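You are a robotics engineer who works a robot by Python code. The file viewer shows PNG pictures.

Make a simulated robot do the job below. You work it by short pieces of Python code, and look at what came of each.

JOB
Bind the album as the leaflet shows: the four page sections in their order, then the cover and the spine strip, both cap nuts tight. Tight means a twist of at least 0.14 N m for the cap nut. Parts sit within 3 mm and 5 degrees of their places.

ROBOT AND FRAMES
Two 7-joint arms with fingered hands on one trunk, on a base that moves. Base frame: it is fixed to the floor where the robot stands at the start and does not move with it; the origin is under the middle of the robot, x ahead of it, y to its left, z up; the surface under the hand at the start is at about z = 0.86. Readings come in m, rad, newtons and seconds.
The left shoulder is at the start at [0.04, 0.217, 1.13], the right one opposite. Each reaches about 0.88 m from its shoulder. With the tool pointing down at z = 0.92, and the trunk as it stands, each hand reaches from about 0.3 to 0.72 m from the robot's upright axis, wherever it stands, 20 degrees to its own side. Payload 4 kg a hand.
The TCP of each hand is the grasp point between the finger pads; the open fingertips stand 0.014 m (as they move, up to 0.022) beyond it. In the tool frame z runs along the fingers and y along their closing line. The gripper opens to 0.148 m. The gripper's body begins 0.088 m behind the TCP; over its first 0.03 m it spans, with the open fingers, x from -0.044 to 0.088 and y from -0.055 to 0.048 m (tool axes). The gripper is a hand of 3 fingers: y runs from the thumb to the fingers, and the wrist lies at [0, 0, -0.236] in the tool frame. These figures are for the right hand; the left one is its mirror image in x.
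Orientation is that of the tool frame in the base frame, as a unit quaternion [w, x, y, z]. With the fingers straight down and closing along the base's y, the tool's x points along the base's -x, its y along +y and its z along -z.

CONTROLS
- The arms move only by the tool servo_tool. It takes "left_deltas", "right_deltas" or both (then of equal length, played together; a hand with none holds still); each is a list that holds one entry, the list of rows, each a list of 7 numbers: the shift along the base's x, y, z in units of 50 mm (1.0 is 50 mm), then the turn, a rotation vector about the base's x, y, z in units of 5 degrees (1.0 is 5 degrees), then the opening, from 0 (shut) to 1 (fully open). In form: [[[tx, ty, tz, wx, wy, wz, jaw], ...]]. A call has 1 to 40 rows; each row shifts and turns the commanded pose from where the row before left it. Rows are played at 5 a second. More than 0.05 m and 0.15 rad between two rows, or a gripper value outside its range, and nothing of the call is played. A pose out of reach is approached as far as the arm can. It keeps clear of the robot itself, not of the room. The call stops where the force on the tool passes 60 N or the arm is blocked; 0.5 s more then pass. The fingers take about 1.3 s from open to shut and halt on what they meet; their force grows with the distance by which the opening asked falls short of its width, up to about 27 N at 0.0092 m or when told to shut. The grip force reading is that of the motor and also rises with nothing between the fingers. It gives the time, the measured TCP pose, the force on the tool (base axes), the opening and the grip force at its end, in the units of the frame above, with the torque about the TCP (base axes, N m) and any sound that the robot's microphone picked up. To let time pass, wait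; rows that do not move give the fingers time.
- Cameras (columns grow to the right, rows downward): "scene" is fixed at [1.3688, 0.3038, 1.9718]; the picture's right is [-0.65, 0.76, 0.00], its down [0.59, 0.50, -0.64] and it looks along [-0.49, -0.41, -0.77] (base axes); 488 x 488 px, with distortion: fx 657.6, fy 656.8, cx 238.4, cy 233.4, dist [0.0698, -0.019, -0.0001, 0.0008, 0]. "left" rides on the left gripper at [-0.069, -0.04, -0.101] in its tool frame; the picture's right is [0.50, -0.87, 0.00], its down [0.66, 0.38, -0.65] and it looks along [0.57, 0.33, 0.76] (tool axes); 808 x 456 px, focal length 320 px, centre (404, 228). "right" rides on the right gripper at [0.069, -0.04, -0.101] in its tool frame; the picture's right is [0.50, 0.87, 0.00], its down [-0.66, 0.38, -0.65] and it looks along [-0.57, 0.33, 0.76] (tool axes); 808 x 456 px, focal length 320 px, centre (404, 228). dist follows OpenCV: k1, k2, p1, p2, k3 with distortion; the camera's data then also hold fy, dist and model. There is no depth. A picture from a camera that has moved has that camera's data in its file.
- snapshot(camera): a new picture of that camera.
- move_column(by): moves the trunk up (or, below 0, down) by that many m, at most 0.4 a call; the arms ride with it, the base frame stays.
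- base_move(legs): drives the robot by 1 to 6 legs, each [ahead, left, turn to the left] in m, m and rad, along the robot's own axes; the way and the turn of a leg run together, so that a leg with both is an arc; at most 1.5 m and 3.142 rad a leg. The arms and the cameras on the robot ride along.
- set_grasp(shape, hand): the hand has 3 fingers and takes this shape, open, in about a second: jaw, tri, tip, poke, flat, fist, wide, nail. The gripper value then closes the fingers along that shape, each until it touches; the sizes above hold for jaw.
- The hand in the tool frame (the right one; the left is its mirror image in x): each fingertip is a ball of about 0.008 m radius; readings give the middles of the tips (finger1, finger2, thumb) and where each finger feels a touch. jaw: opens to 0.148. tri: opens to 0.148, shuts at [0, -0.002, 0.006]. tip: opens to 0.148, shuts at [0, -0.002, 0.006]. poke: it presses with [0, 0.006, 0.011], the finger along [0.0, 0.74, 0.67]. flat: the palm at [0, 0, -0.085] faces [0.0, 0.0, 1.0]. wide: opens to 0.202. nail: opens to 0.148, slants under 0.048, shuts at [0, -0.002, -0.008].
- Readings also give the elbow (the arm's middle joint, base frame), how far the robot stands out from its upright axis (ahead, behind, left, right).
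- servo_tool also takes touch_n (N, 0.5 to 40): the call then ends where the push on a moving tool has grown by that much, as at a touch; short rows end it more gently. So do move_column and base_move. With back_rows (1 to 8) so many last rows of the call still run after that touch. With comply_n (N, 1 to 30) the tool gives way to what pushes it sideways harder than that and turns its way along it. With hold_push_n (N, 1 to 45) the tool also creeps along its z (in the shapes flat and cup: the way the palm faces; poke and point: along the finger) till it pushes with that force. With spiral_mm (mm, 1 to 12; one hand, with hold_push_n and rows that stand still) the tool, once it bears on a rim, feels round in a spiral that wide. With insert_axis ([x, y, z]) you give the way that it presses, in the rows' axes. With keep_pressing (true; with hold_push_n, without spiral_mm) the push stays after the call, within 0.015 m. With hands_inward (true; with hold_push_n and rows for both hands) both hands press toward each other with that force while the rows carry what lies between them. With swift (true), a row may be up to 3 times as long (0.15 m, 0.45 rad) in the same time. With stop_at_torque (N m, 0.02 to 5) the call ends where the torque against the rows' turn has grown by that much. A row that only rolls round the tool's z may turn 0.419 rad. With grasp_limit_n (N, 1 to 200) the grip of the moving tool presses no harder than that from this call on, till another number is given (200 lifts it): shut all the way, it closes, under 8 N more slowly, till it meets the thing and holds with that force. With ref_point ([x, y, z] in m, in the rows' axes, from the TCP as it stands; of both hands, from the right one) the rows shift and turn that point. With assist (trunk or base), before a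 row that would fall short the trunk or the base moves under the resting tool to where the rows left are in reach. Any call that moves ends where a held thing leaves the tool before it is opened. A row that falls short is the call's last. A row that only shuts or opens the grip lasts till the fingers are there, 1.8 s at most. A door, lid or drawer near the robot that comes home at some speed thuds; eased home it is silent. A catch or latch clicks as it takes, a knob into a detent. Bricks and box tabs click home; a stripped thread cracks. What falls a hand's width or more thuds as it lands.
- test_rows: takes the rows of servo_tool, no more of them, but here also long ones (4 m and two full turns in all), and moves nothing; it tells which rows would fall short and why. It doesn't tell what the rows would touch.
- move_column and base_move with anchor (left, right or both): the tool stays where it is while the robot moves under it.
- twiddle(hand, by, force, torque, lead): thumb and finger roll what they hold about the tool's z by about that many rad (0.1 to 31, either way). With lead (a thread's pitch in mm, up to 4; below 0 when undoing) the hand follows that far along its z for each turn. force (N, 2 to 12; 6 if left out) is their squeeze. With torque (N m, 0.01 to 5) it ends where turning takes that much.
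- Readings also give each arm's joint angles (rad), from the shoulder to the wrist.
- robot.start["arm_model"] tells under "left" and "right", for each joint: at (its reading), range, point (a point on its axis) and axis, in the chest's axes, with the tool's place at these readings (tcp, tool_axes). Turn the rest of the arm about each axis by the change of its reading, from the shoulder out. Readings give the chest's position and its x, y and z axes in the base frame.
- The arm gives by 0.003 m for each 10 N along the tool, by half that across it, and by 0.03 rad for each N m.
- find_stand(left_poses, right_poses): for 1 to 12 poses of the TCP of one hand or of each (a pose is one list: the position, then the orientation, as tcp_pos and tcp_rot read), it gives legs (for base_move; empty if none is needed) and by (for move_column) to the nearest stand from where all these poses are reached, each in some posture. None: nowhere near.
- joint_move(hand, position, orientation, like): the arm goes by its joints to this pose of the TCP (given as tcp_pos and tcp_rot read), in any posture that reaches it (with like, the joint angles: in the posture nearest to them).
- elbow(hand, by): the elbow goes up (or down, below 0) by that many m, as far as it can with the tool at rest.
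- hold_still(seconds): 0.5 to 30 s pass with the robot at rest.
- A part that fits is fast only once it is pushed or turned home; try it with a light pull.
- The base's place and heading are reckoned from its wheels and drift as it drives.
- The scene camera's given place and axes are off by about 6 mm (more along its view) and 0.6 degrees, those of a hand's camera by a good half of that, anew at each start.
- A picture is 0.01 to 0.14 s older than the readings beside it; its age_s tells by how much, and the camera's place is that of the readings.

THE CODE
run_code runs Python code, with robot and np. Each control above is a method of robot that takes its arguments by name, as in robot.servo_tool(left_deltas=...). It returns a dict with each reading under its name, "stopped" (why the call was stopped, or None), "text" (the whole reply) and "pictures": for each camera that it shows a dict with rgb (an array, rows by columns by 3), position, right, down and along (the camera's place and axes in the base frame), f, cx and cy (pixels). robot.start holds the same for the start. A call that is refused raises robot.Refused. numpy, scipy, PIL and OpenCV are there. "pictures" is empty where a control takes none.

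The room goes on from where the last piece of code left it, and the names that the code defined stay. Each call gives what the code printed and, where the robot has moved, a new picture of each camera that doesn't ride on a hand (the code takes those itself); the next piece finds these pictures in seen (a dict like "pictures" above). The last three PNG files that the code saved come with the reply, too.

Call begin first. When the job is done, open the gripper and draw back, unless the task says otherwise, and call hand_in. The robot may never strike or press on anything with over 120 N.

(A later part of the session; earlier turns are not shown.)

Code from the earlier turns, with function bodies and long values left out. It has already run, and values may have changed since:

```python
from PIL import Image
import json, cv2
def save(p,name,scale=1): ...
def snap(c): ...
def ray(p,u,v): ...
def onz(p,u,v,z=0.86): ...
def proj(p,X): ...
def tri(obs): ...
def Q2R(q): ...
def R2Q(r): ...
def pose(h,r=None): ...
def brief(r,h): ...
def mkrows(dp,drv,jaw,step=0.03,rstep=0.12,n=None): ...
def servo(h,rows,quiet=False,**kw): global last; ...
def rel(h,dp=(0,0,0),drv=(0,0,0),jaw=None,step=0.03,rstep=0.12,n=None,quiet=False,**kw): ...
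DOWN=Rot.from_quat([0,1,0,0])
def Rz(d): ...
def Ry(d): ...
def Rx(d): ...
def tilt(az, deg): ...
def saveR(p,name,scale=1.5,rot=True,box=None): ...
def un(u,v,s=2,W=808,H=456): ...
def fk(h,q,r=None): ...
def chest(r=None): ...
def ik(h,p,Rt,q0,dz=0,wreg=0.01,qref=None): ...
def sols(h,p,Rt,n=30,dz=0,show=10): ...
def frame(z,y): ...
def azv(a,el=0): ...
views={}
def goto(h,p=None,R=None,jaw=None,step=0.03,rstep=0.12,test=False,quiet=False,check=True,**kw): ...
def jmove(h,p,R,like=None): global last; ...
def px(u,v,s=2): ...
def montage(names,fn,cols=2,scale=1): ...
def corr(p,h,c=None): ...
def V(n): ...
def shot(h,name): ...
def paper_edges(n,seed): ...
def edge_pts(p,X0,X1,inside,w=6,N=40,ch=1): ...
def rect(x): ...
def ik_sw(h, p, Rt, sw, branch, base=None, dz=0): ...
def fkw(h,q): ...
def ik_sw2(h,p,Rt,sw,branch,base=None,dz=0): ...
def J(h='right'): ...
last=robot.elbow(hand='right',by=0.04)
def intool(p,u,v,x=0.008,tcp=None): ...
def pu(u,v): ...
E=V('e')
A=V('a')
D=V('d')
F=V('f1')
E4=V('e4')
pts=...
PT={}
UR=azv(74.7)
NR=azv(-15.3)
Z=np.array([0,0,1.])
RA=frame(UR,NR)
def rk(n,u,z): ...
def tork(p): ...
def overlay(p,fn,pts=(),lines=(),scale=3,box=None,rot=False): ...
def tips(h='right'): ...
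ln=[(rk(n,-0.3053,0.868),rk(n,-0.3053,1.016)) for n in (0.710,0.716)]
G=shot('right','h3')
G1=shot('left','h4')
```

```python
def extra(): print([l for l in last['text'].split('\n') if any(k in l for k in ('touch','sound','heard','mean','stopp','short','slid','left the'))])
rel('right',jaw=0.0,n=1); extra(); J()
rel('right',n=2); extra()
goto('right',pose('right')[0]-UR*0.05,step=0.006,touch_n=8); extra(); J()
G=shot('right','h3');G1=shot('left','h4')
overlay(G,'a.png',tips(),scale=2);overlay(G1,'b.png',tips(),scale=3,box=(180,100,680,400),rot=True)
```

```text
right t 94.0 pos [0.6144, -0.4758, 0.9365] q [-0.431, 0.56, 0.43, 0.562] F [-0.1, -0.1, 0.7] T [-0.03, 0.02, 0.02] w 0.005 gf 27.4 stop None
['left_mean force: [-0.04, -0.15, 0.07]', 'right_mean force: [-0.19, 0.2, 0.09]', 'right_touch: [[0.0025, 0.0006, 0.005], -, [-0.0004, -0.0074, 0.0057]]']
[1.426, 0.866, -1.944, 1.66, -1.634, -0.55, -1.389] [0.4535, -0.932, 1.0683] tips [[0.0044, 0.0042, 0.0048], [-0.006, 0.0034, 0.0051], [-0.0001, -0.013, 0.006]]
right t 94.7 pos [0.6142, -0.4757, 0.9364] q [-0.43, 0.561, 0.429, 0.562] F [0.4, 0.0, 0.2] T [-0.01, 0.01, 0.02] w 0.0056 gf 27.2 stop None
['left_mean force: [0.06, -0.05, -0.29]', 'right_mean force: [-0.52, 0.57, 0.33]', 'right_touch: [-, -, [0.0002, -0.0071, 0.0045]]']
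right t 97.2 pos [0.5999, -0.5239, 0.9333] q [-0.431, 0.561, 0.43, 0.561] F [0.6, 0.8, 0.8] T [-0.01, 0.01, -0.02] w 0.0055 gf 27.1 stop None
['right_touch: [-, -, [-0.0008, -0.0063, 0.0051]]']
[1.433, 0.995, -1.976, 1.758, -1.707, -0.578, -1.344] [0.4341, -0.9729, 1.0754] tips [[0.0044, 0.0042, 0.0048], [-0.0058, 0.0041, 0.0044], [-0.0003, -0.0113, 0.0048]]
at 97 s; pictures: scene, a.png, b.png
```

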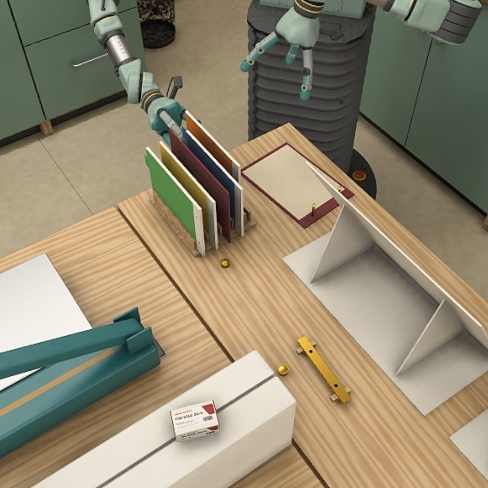

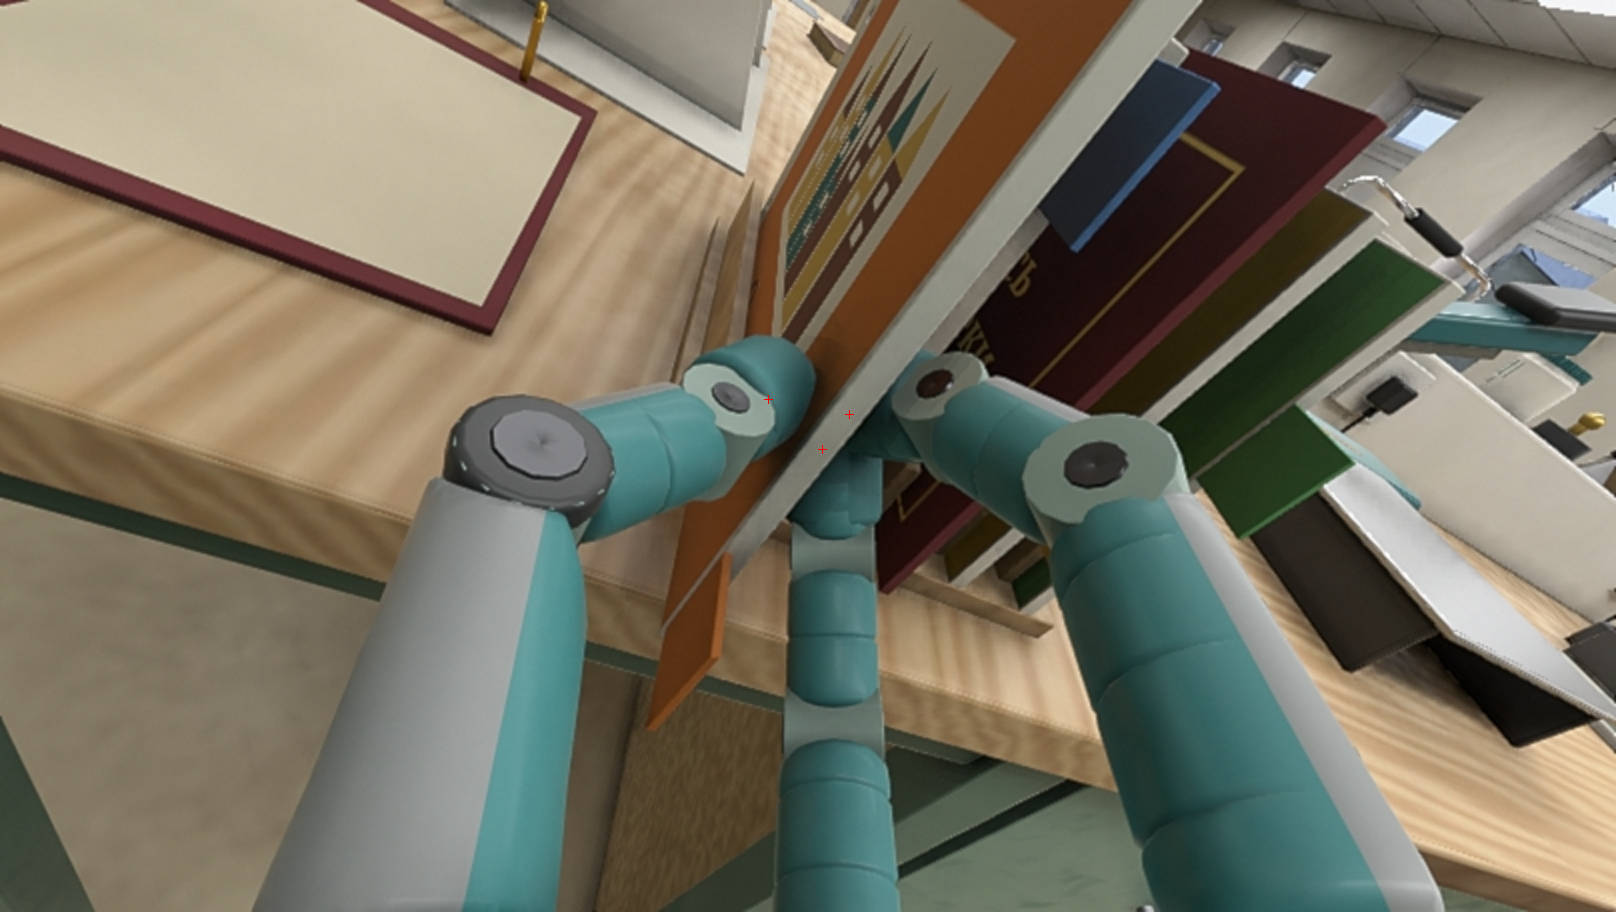

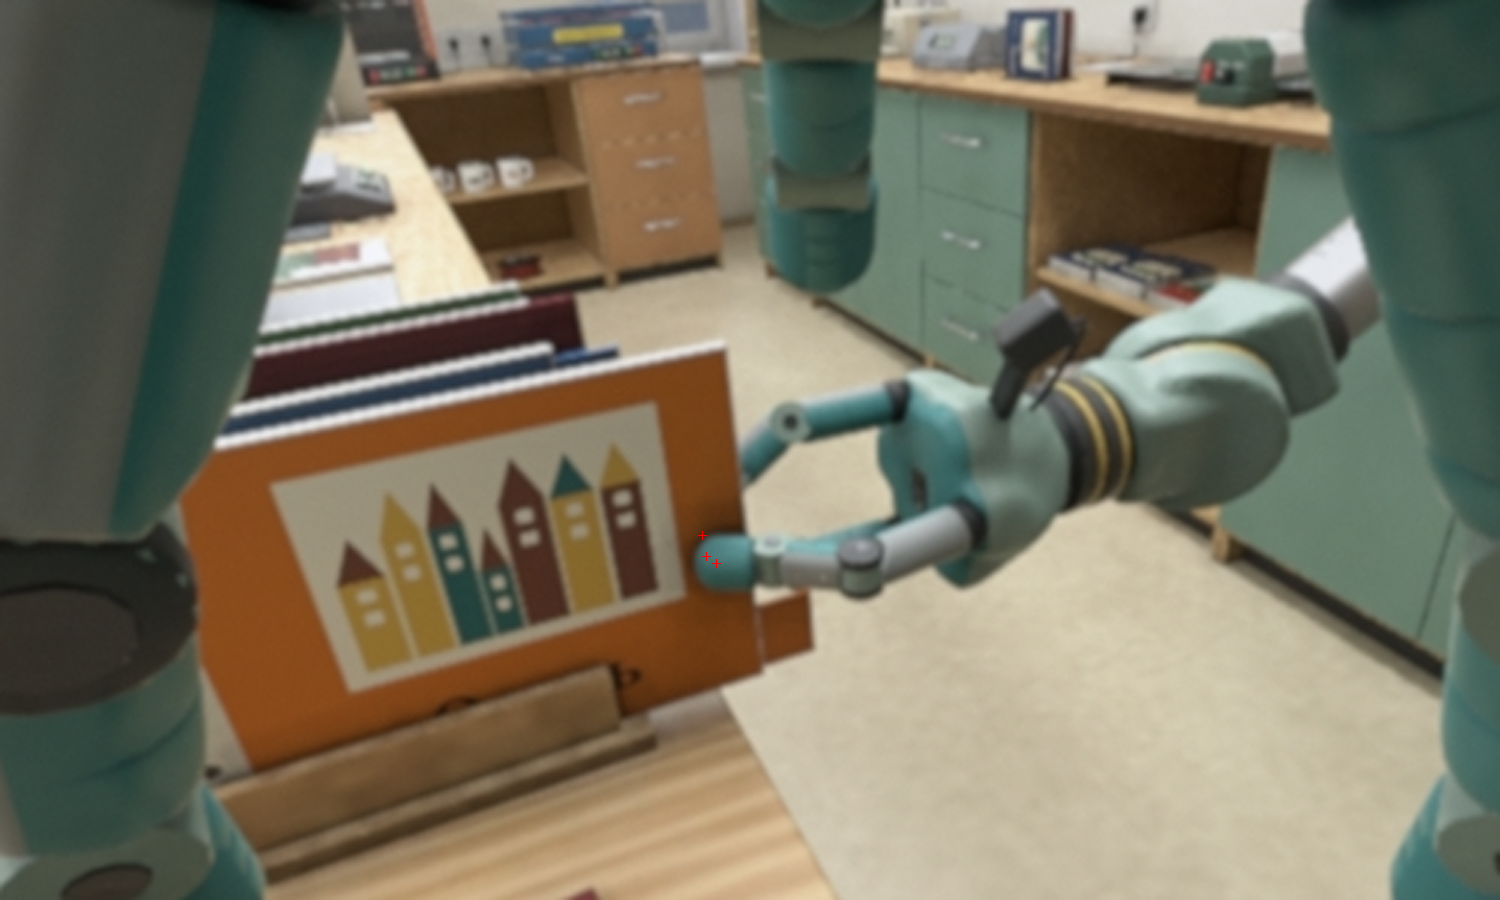

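```python
rel('right',jaw=0.15,n=1)
goto('right',rk(0.7165,-0.3085,0.941),RA,step=0.006,touch_n=2); extra(); print(tork(pose('right')[0]))
r0=robot.hold_still(seconds=3); print(r0['right_force'],r0['right_wrist_torque'])
rel('right',jaw=0.0,n=1); rel('right',n=2); extra(); J()
rel('right',[0,0,0.012],step=0.004)
r1=robot.hold_still(seconds=3); last=r1; print(r1['right_force'],r1['right_wrist_torque']); extra()
G=shot('right','h3');G1=shot('left','h4')
overlay(G,'a.png',tips(),scale=2);overlay(G1,'b.png',tips(),scale=3,box=(180,100,680,400),rot=True)
```

```text
right t 98.5 pos [0.5999, -0.524, 0.9333] q [-0.431, 0.561, 0.43, 0.562] F [0.6, -0.7, -0.5] T [0.03, 0.03, -0.01] w 0.0213 gf 0.0 stop None
right t 100.4 pos [0.61, -0.4889, 0.9413] q [-0.425, 0.563, 0.43, 0.564] F [0.8, 0.8, -0.7] T [0.0, 0.05, 0.0] w 0.0219 gf 0.0 stop None
[]
[ 0.7174 -0.3106  0.9413]
[0.5, -0.6, -1.0] [0.02, -0.02, 0.0]
right t 104.6 pos [0.6098, -0.4888, 0.9414] q [-0.426, 0.563, 0.43, 0.563] F [-0.8, -1.2, -0.5] T [0.02, -0.01, -0.01] w 0.0075 gf 14.5 stop None
right t 105.3 pos [0.61, -0.4885, 0.9414] q [-0.427, 0.562, 0.43, 0.563] F [0.4, -0.2, 0.3] T [0.02, 0.02, 0.0] w 0.0088 gf 27.0 stop None
['left_mean force: [-0.04, 0.25, 0.08]', 'right_mean force: [0.24, 0.43, 0.52]', 'right_touch: [-, -, [0.0, -0.0072, 0.0047]]']
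[1.424, 0.911, -1.922, 1.71, -1.634, -0.517, -1.426] [0.4443, -0.9447, 1.0729] tips [[0.0049, 0.0043, 0.0043], [-0.0063, 0.0036, 0.0035], [0.0, -0.0116, 0.0045]]
right t 106.3 pos [0.6093, -0.4877, 0.9537] q [-0.426, 0.563, 0.43, 0.563] F [0.2, -0.6, -0.8] T [-0.08, 0.01, -0.01] w 0.0087 gf 27.2 stop None
[0.9, -0.1, -0.8] [-0.07, -0.03, -0.03]
['left_mean force: [0.14, 0.12, -0.13]', 'right_mean force: [0.24, -0.22, -1.48]', 'right_touch: [-, -, [0.0003, -0.0071, 0.0051]]']
at 109 s; pictures: scene, a.png, b.png
```

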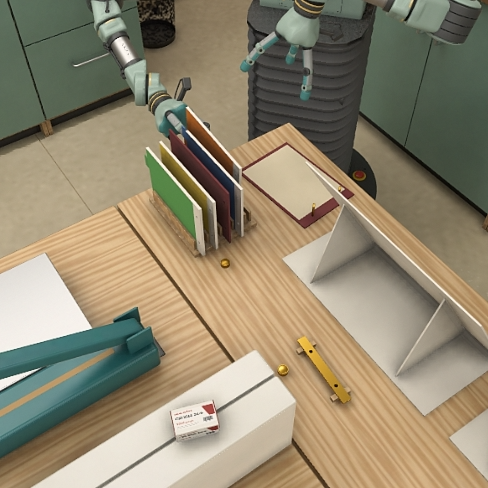

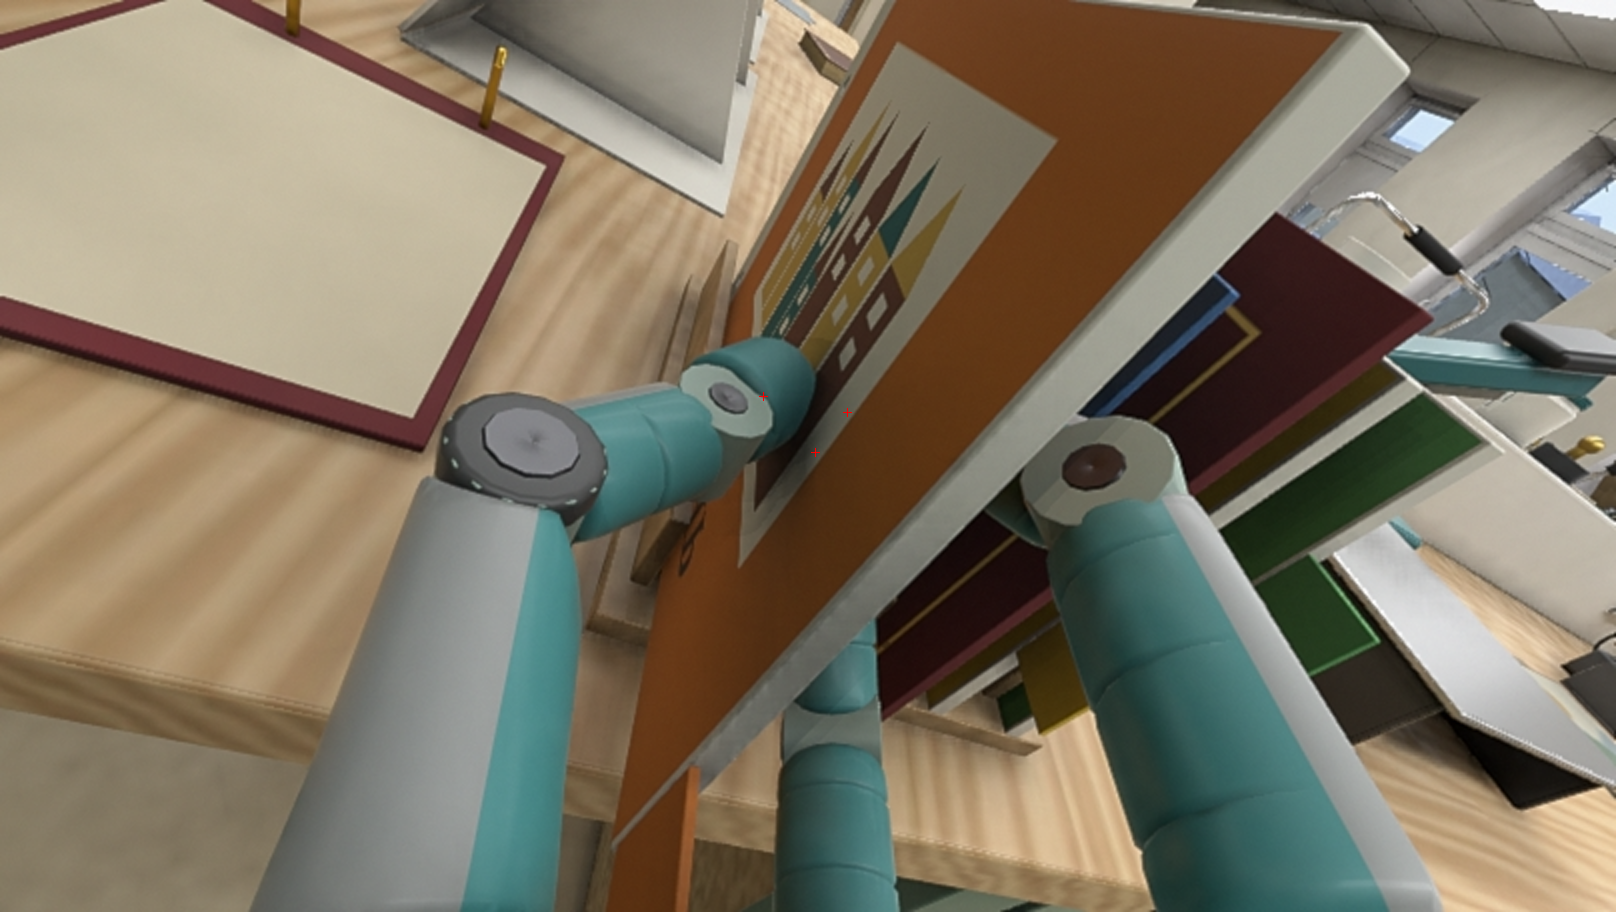

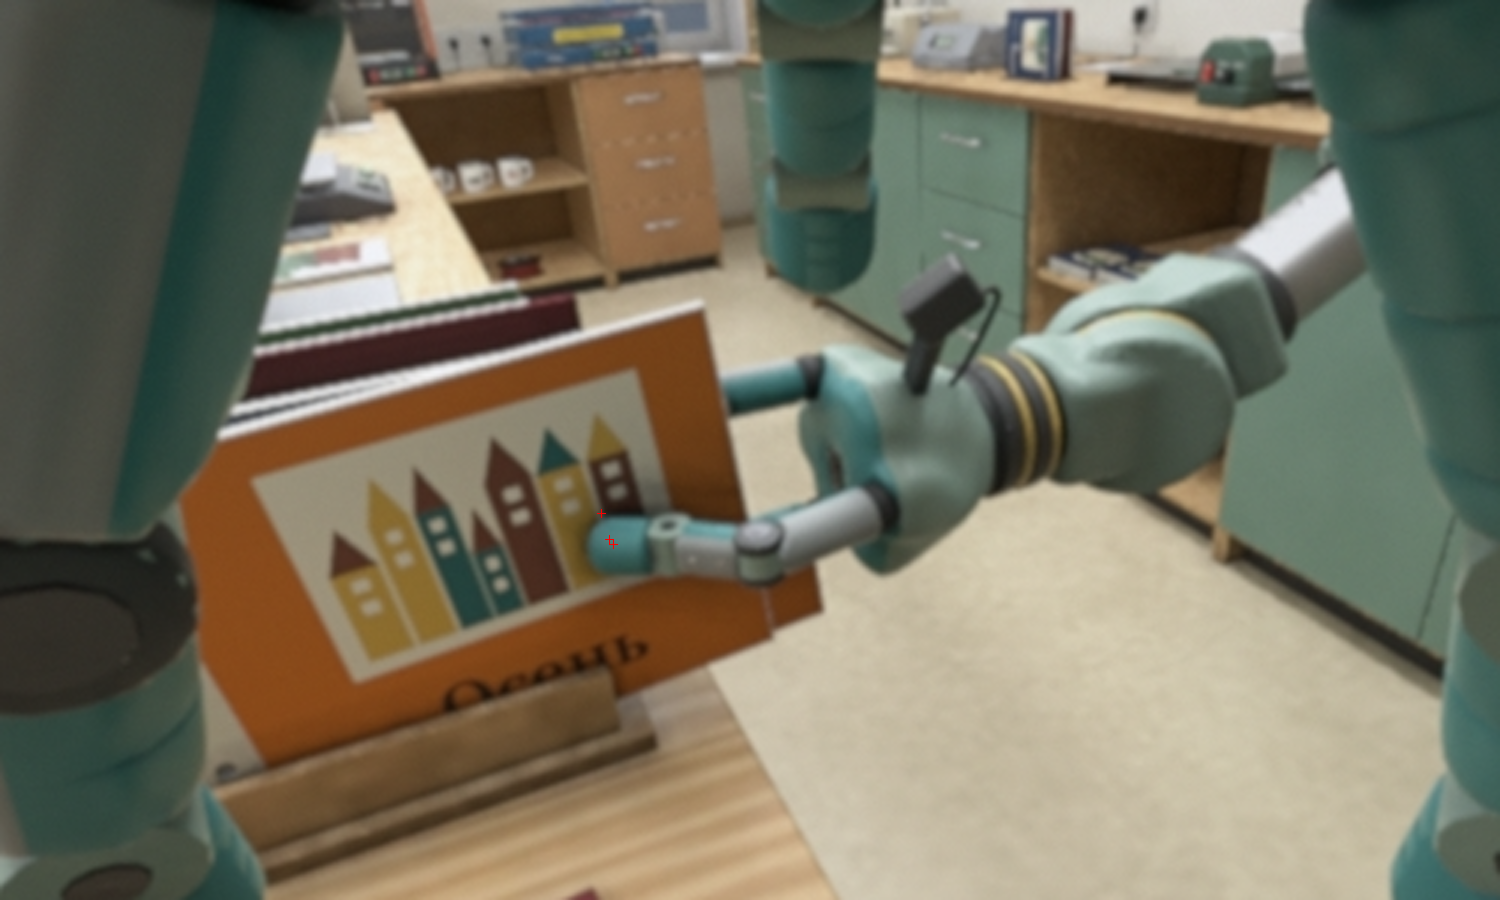

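```python
rel('right',[0,0,0.010],step=0.004)
G=shot('right','h5')
last=robot.hold_still(seconds=4); print(last['right_force'],last['right_wrist_torque']); extra()
G=shot('right','h6');G1=shot('left','h7')
montage(['h3','h4','h5','h7','h6'],'a.png')
```

```text
right t 110.2 pos [0.6111, -0.487, 0.9635] q [-0.425, 0.563, 0.432, 0.562] F [-0.3, 0.8, -0.8] T [-0.08, -0.02, 0.01] w 0.0087 gf 26.9 stop None
[0.4, -0.5, -0.4] [-0.06, -0.01, -0.01]
['left_mean force: [0.09, 0.05, -0.12]', 'right_mean force: [0.25, -0.05, -1.24]', 'right_touch: [-, -, [0.0004, -0.0075, 0.0052]]']
at 114 s; pictures: scene, a.png
```

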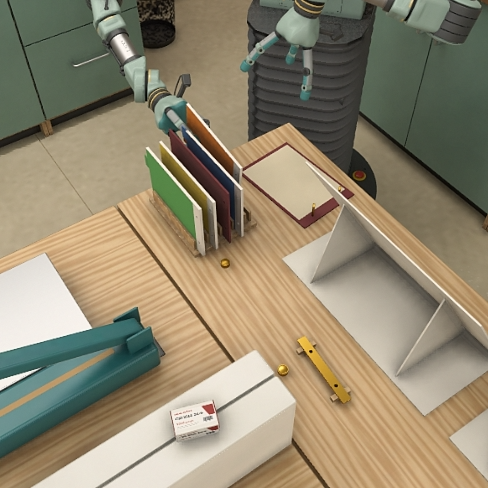

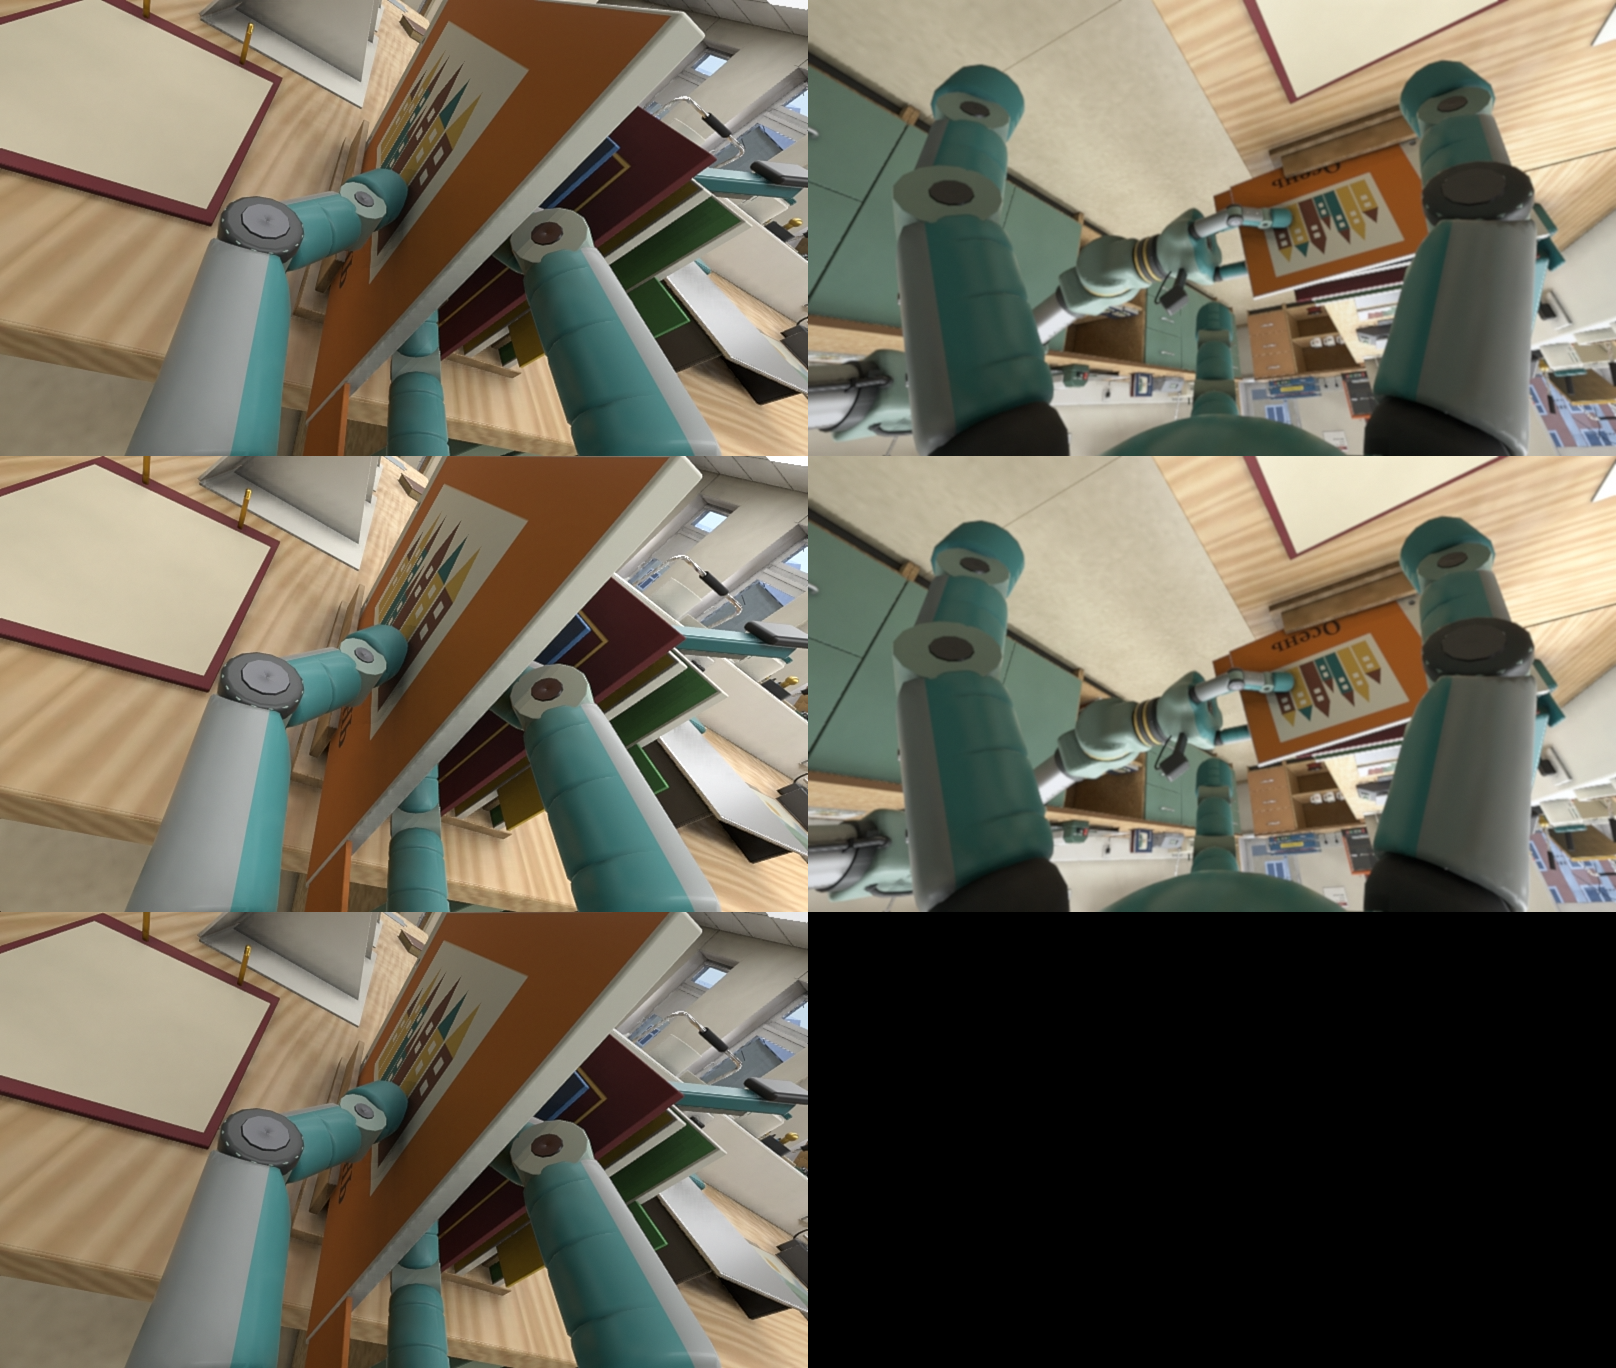

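```python
UA=azv(80.64);NA=azv(80.64-90)
camL=np.array([-0.069,-0.04,-0.101])
Robs=tilt(-9.4,22)*Rz(20.6)*DOWN
pmid=np.array([0.5045,-0.201,0.9035])
pobs=pmid+[0,0,0.18]-Robs.apply(camL); print(pobs)
goto('left',[0.38,-0.27,1.08],Rz(90)*DOWN)
goto('left',pobs+[-0.04,-0.02,0.05],Robs)
goto('left',pobs,Robs); J('left')
O=shot('left','o0'); print(O['position'])
overlay(O,'a.png',[PT[k] for k in PT if 'post' in k],scale=2)
overlay(O,'b.png',[PT[k] for k in PT if 'post' in k],scale=5,box=(330,20,480,230))
```

```text
[ 0.4689 -0.195   0.96  ]
left t 117.0 pos [0.3808, -0.2659, 1.0814] q [-0.006, -0.707, 0.707, 0.0] F [0.1, 0.6, -0.1] T [-0.02, -0.01, 0.01] w 0.1476 gf 0.1 stop None
left t 120.6 pos [0.4286, -0.2161, 1.0095] q [0.181, -0.174, 0.966, -0.063] F [0.0, 0.6, 0.0] T [0.0, -0.02, 0.01] w 0.1476 gf 0.1 stop None
left t 121.8 pos [0.4675, -0.1952, 0.9588] q [0.18, -0.174, 0.966, -0.064] F [-0.2, 0.6, 0.5] T [0.0, 0.0, 0.0] w 0.1476 gf 0.0 stop None
[1.784, 0.682, -1.702, 1.545, -1.918, 1.424, -1.187] [0.1102, -0.0986, 1.175] tips [[-0.0717, 0.0412, 0.0057], [0.0711, 0.0405, 0.0058], [0.0003, -0.0822, 0.0063]]
[ 0.5036 -0.1999  1.0824]
at 122 s; pictures: scene, a.png, b.png
```

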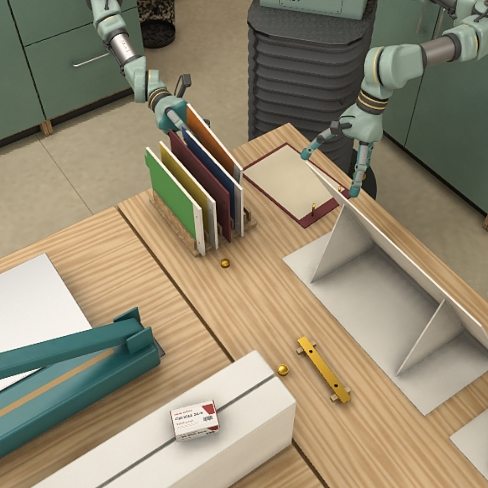

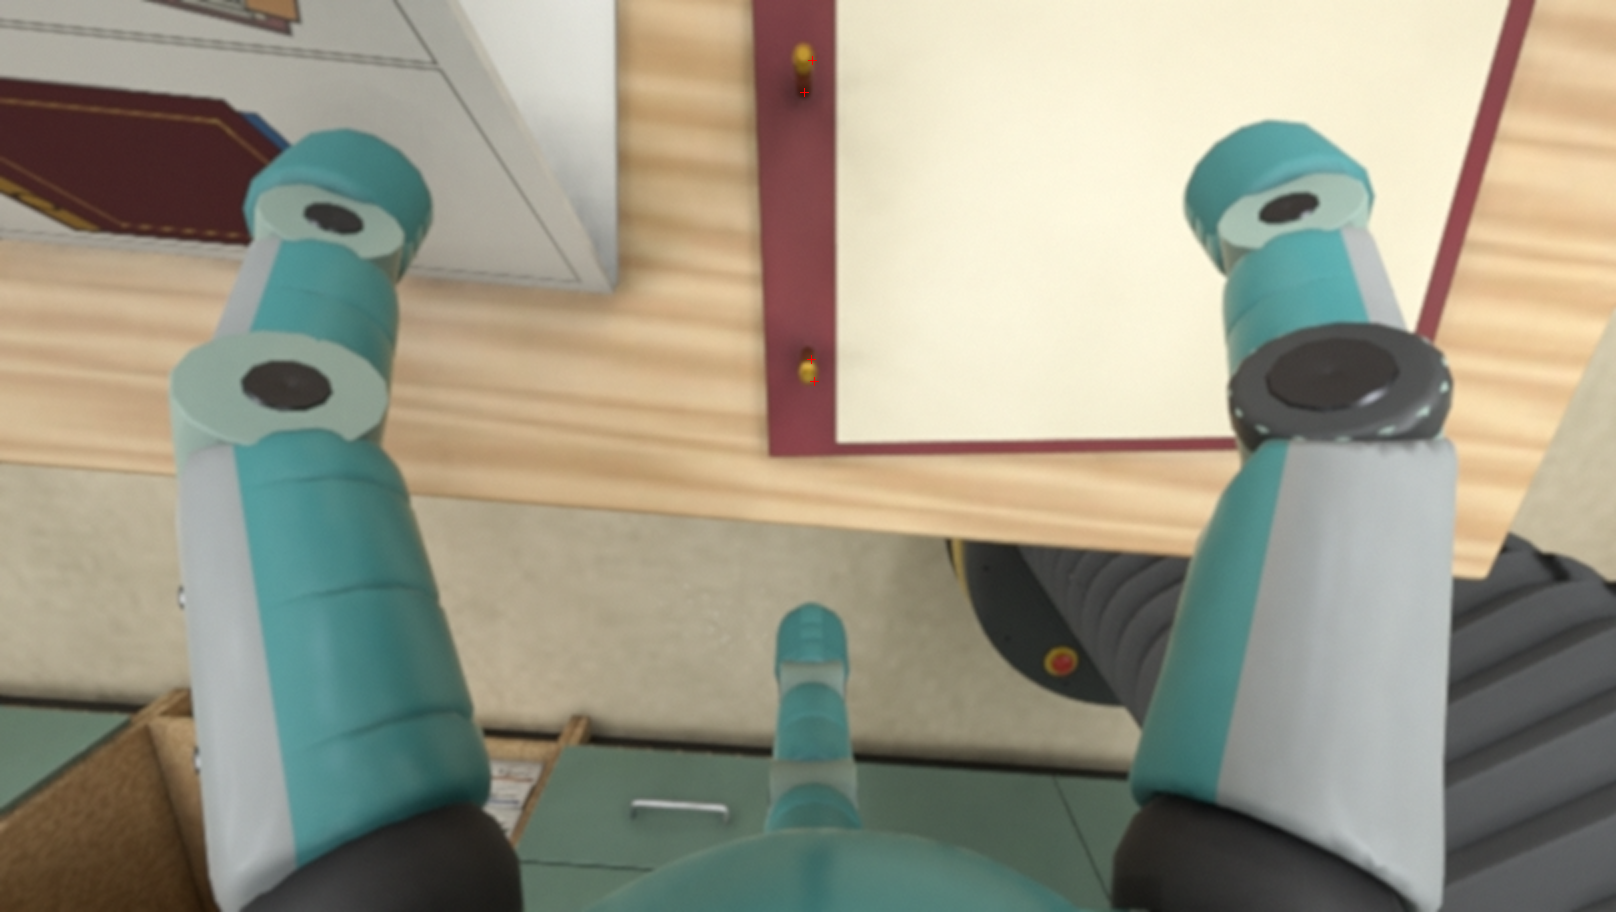

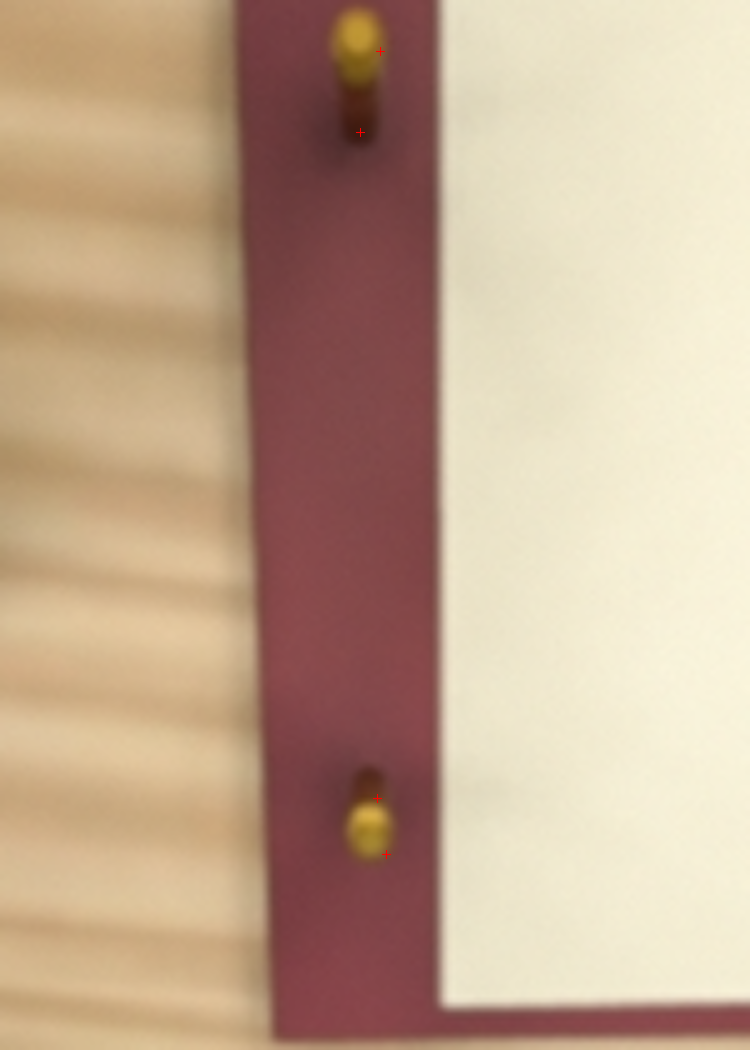

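```python
def cpx(u,v,box,s): return ((u+0.5)/s-0.5+box[0],(v+0.5)/s-0.5+box[1])
bx=(330,20,480,230)
postpx=[cpx(358,35,bx,5),cpx(370,834,bx,5)]
pf,pn=[onz(O,*p,0.9035) for p in postpx]; print(postpx,pf,pn,np.linalg.norm(pf-pn),np.degrees(np.arctan2(*(pf-pn)[1::-1])))
rel('right',-UR*0.015+Z*0.005,step=0.006)
rel('right',Z*0.045,step=0.01); J()
goto('right',[0.50,-0.52,1.015],step=0.015); J()
RF=frame(UA,[0,0,-1])
goto('right',[0.46,-0.52,1.0],RF,rstep=0.08); J(); extra()
G=shot('right','i1');O1=shot('left','i2')
overlay(G,'a.png',scale=2);overlay(O1,'b.png',scale=1.5)
```

```text
[(401.2, 26.6), (403.6, 186.4)] [ 0.5452 -0.2065  0.9035] [ 0.4676 -0.1936  0.9035] 0.07865186586070474 -9.404861500516462
right t 122.8 pos [0.6051, -0.5023, 0.9696] q [-0.424, 0.564, 0.43, 0.563] F [0.3, -1.2, -2.4] T [-0.1, 0.02, -0.02] w 0.0087 gf 27.4 stop None
right t 124.4 pos [0.607, -0.5012, 1.0139] q [-0.425, 0.564, 0.431, 0.562] F [-0.3, 0.4, -2.0] T [-0.09, 0.02, 0.02] w 0.0087 gf 26.8 stop None
[1.595, 0.998, -1.925, 1.834, -1.609, -0.374, -1.433] [0.4393, -0.9726, 1.1109] tips [[0.0049, 0.0043, 0.0043], [-0.0063, 0.0036, 0.0035], [0.0, -0.0116, 0.0045]]
right t 126.5 pos [0.4972, -0.5198, 1.0167] q [-0.424, 0.564, 0.43, 0.563] F [0.1, -0.2, -1.8] T [-0.06, 0.02, 0.03] w 0.0087 gf 27.2 stop None
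[1.604, 1.115, -2.009, 2.257, -0.887, -0.517, -2.206] [0.4143, -1.0118, 1.1164] tips [[0.0049, 0.0043, 0.0043], [-0.0063, 0.0036, 0.0035], [0.0, -0.0116, 0.0045]]
right t 131.1 pos [0.4596, -0.5195, 0.9997] q [-0.704, 0.705, -0.06, 0.061] F [0.3, 0.0, -1.0] T [-0.09, 0.01, 0.02] w 0.0087 gf 27.0 stop None
[1.042, 1.154, -1.389, 2.288, -0.806, -0.222, -1.009] [0.3888, -1.0324, 1.0385] tips [[0.0044, 0.0054, 0.0039], [-0.0061, 0.0051, 0.0029], [0.0, -0.0116, 0.0045]]
['right_touch: [-, -, [0.0001, -0.0067, 0.0037]]']
at 131 s; pictures: scene, a.png, b.png
```

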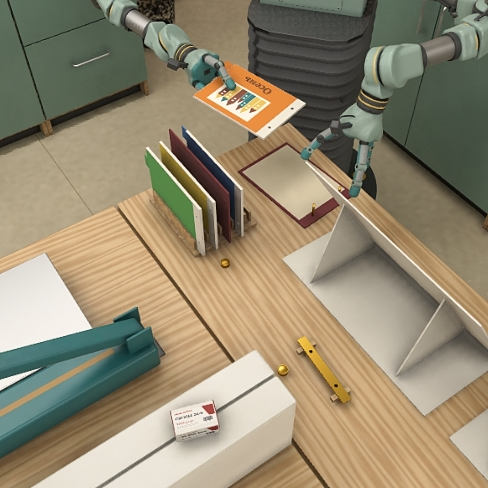

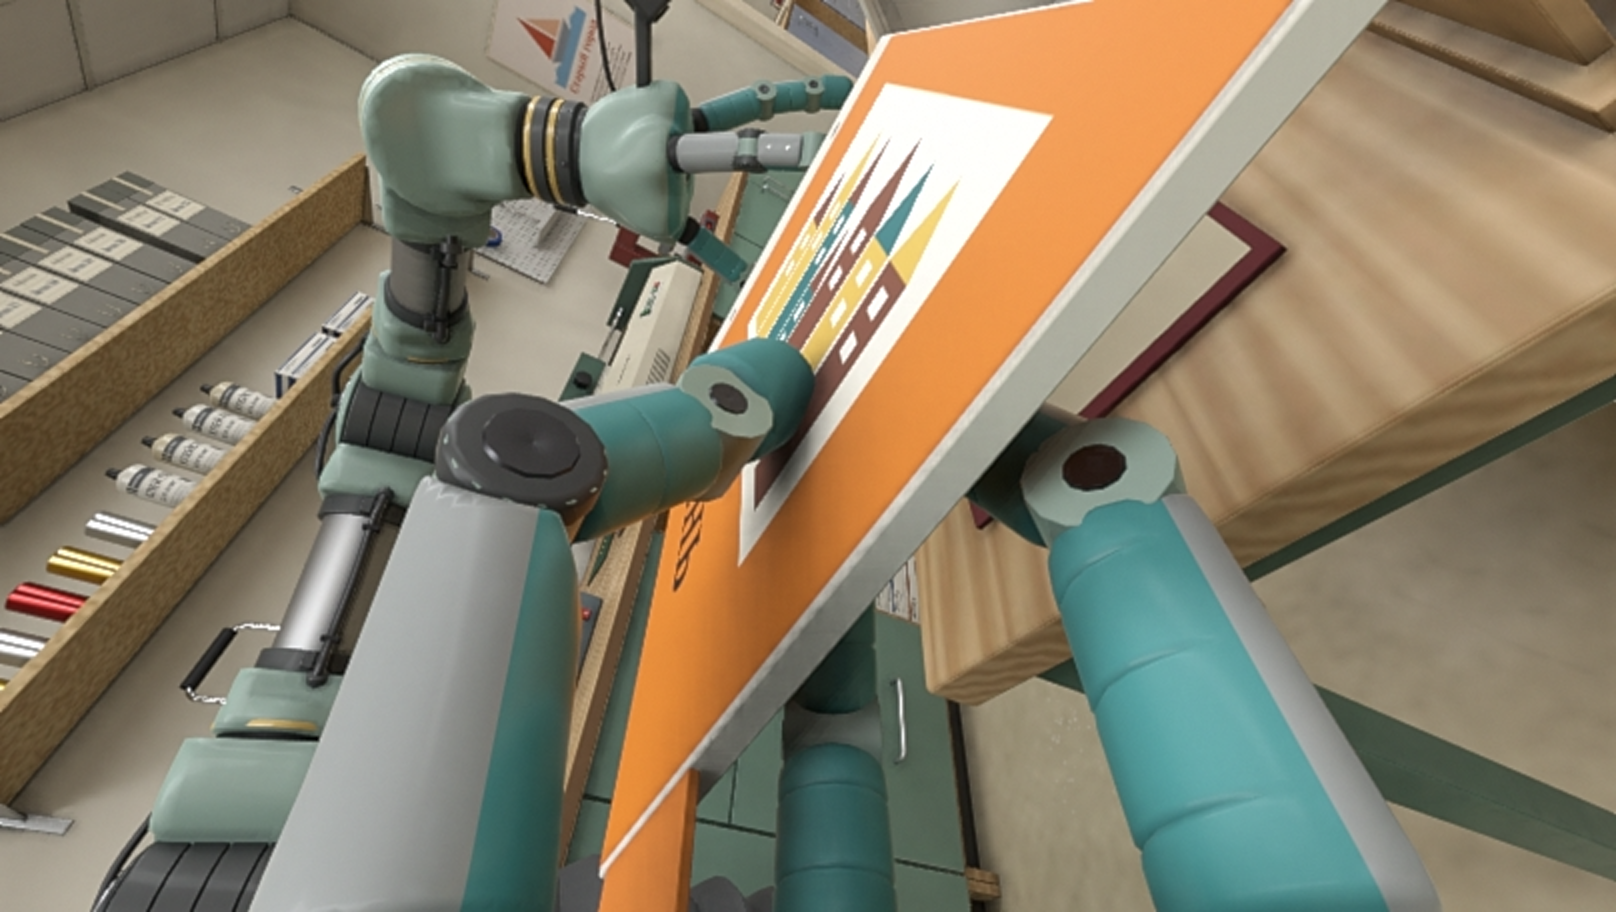

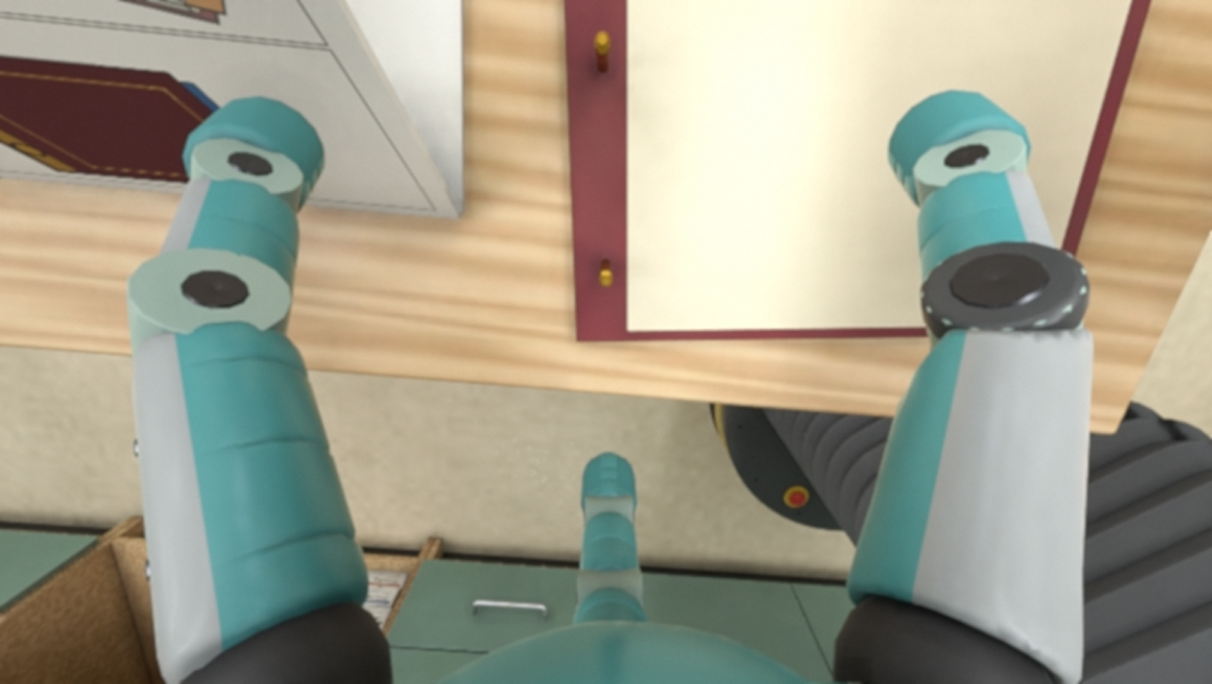

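```python
def onplane(p,u,v,nrm,d0):
    o,d=ray(p,u,v); return o+d*(d0-o@nrm)/(d@nrm)
# print crops for reading of corners
def crop(n,box,s,fn,rot=False): overlay(V(n),fn,box=box,scale=s,rot=rot)
crop('e4',(240,240,500,456),6,'a.png'); crop('f1',(420,90,620,350),5,'b.png')
```

```text
at 131 s; pictures: a.png, b.png
```

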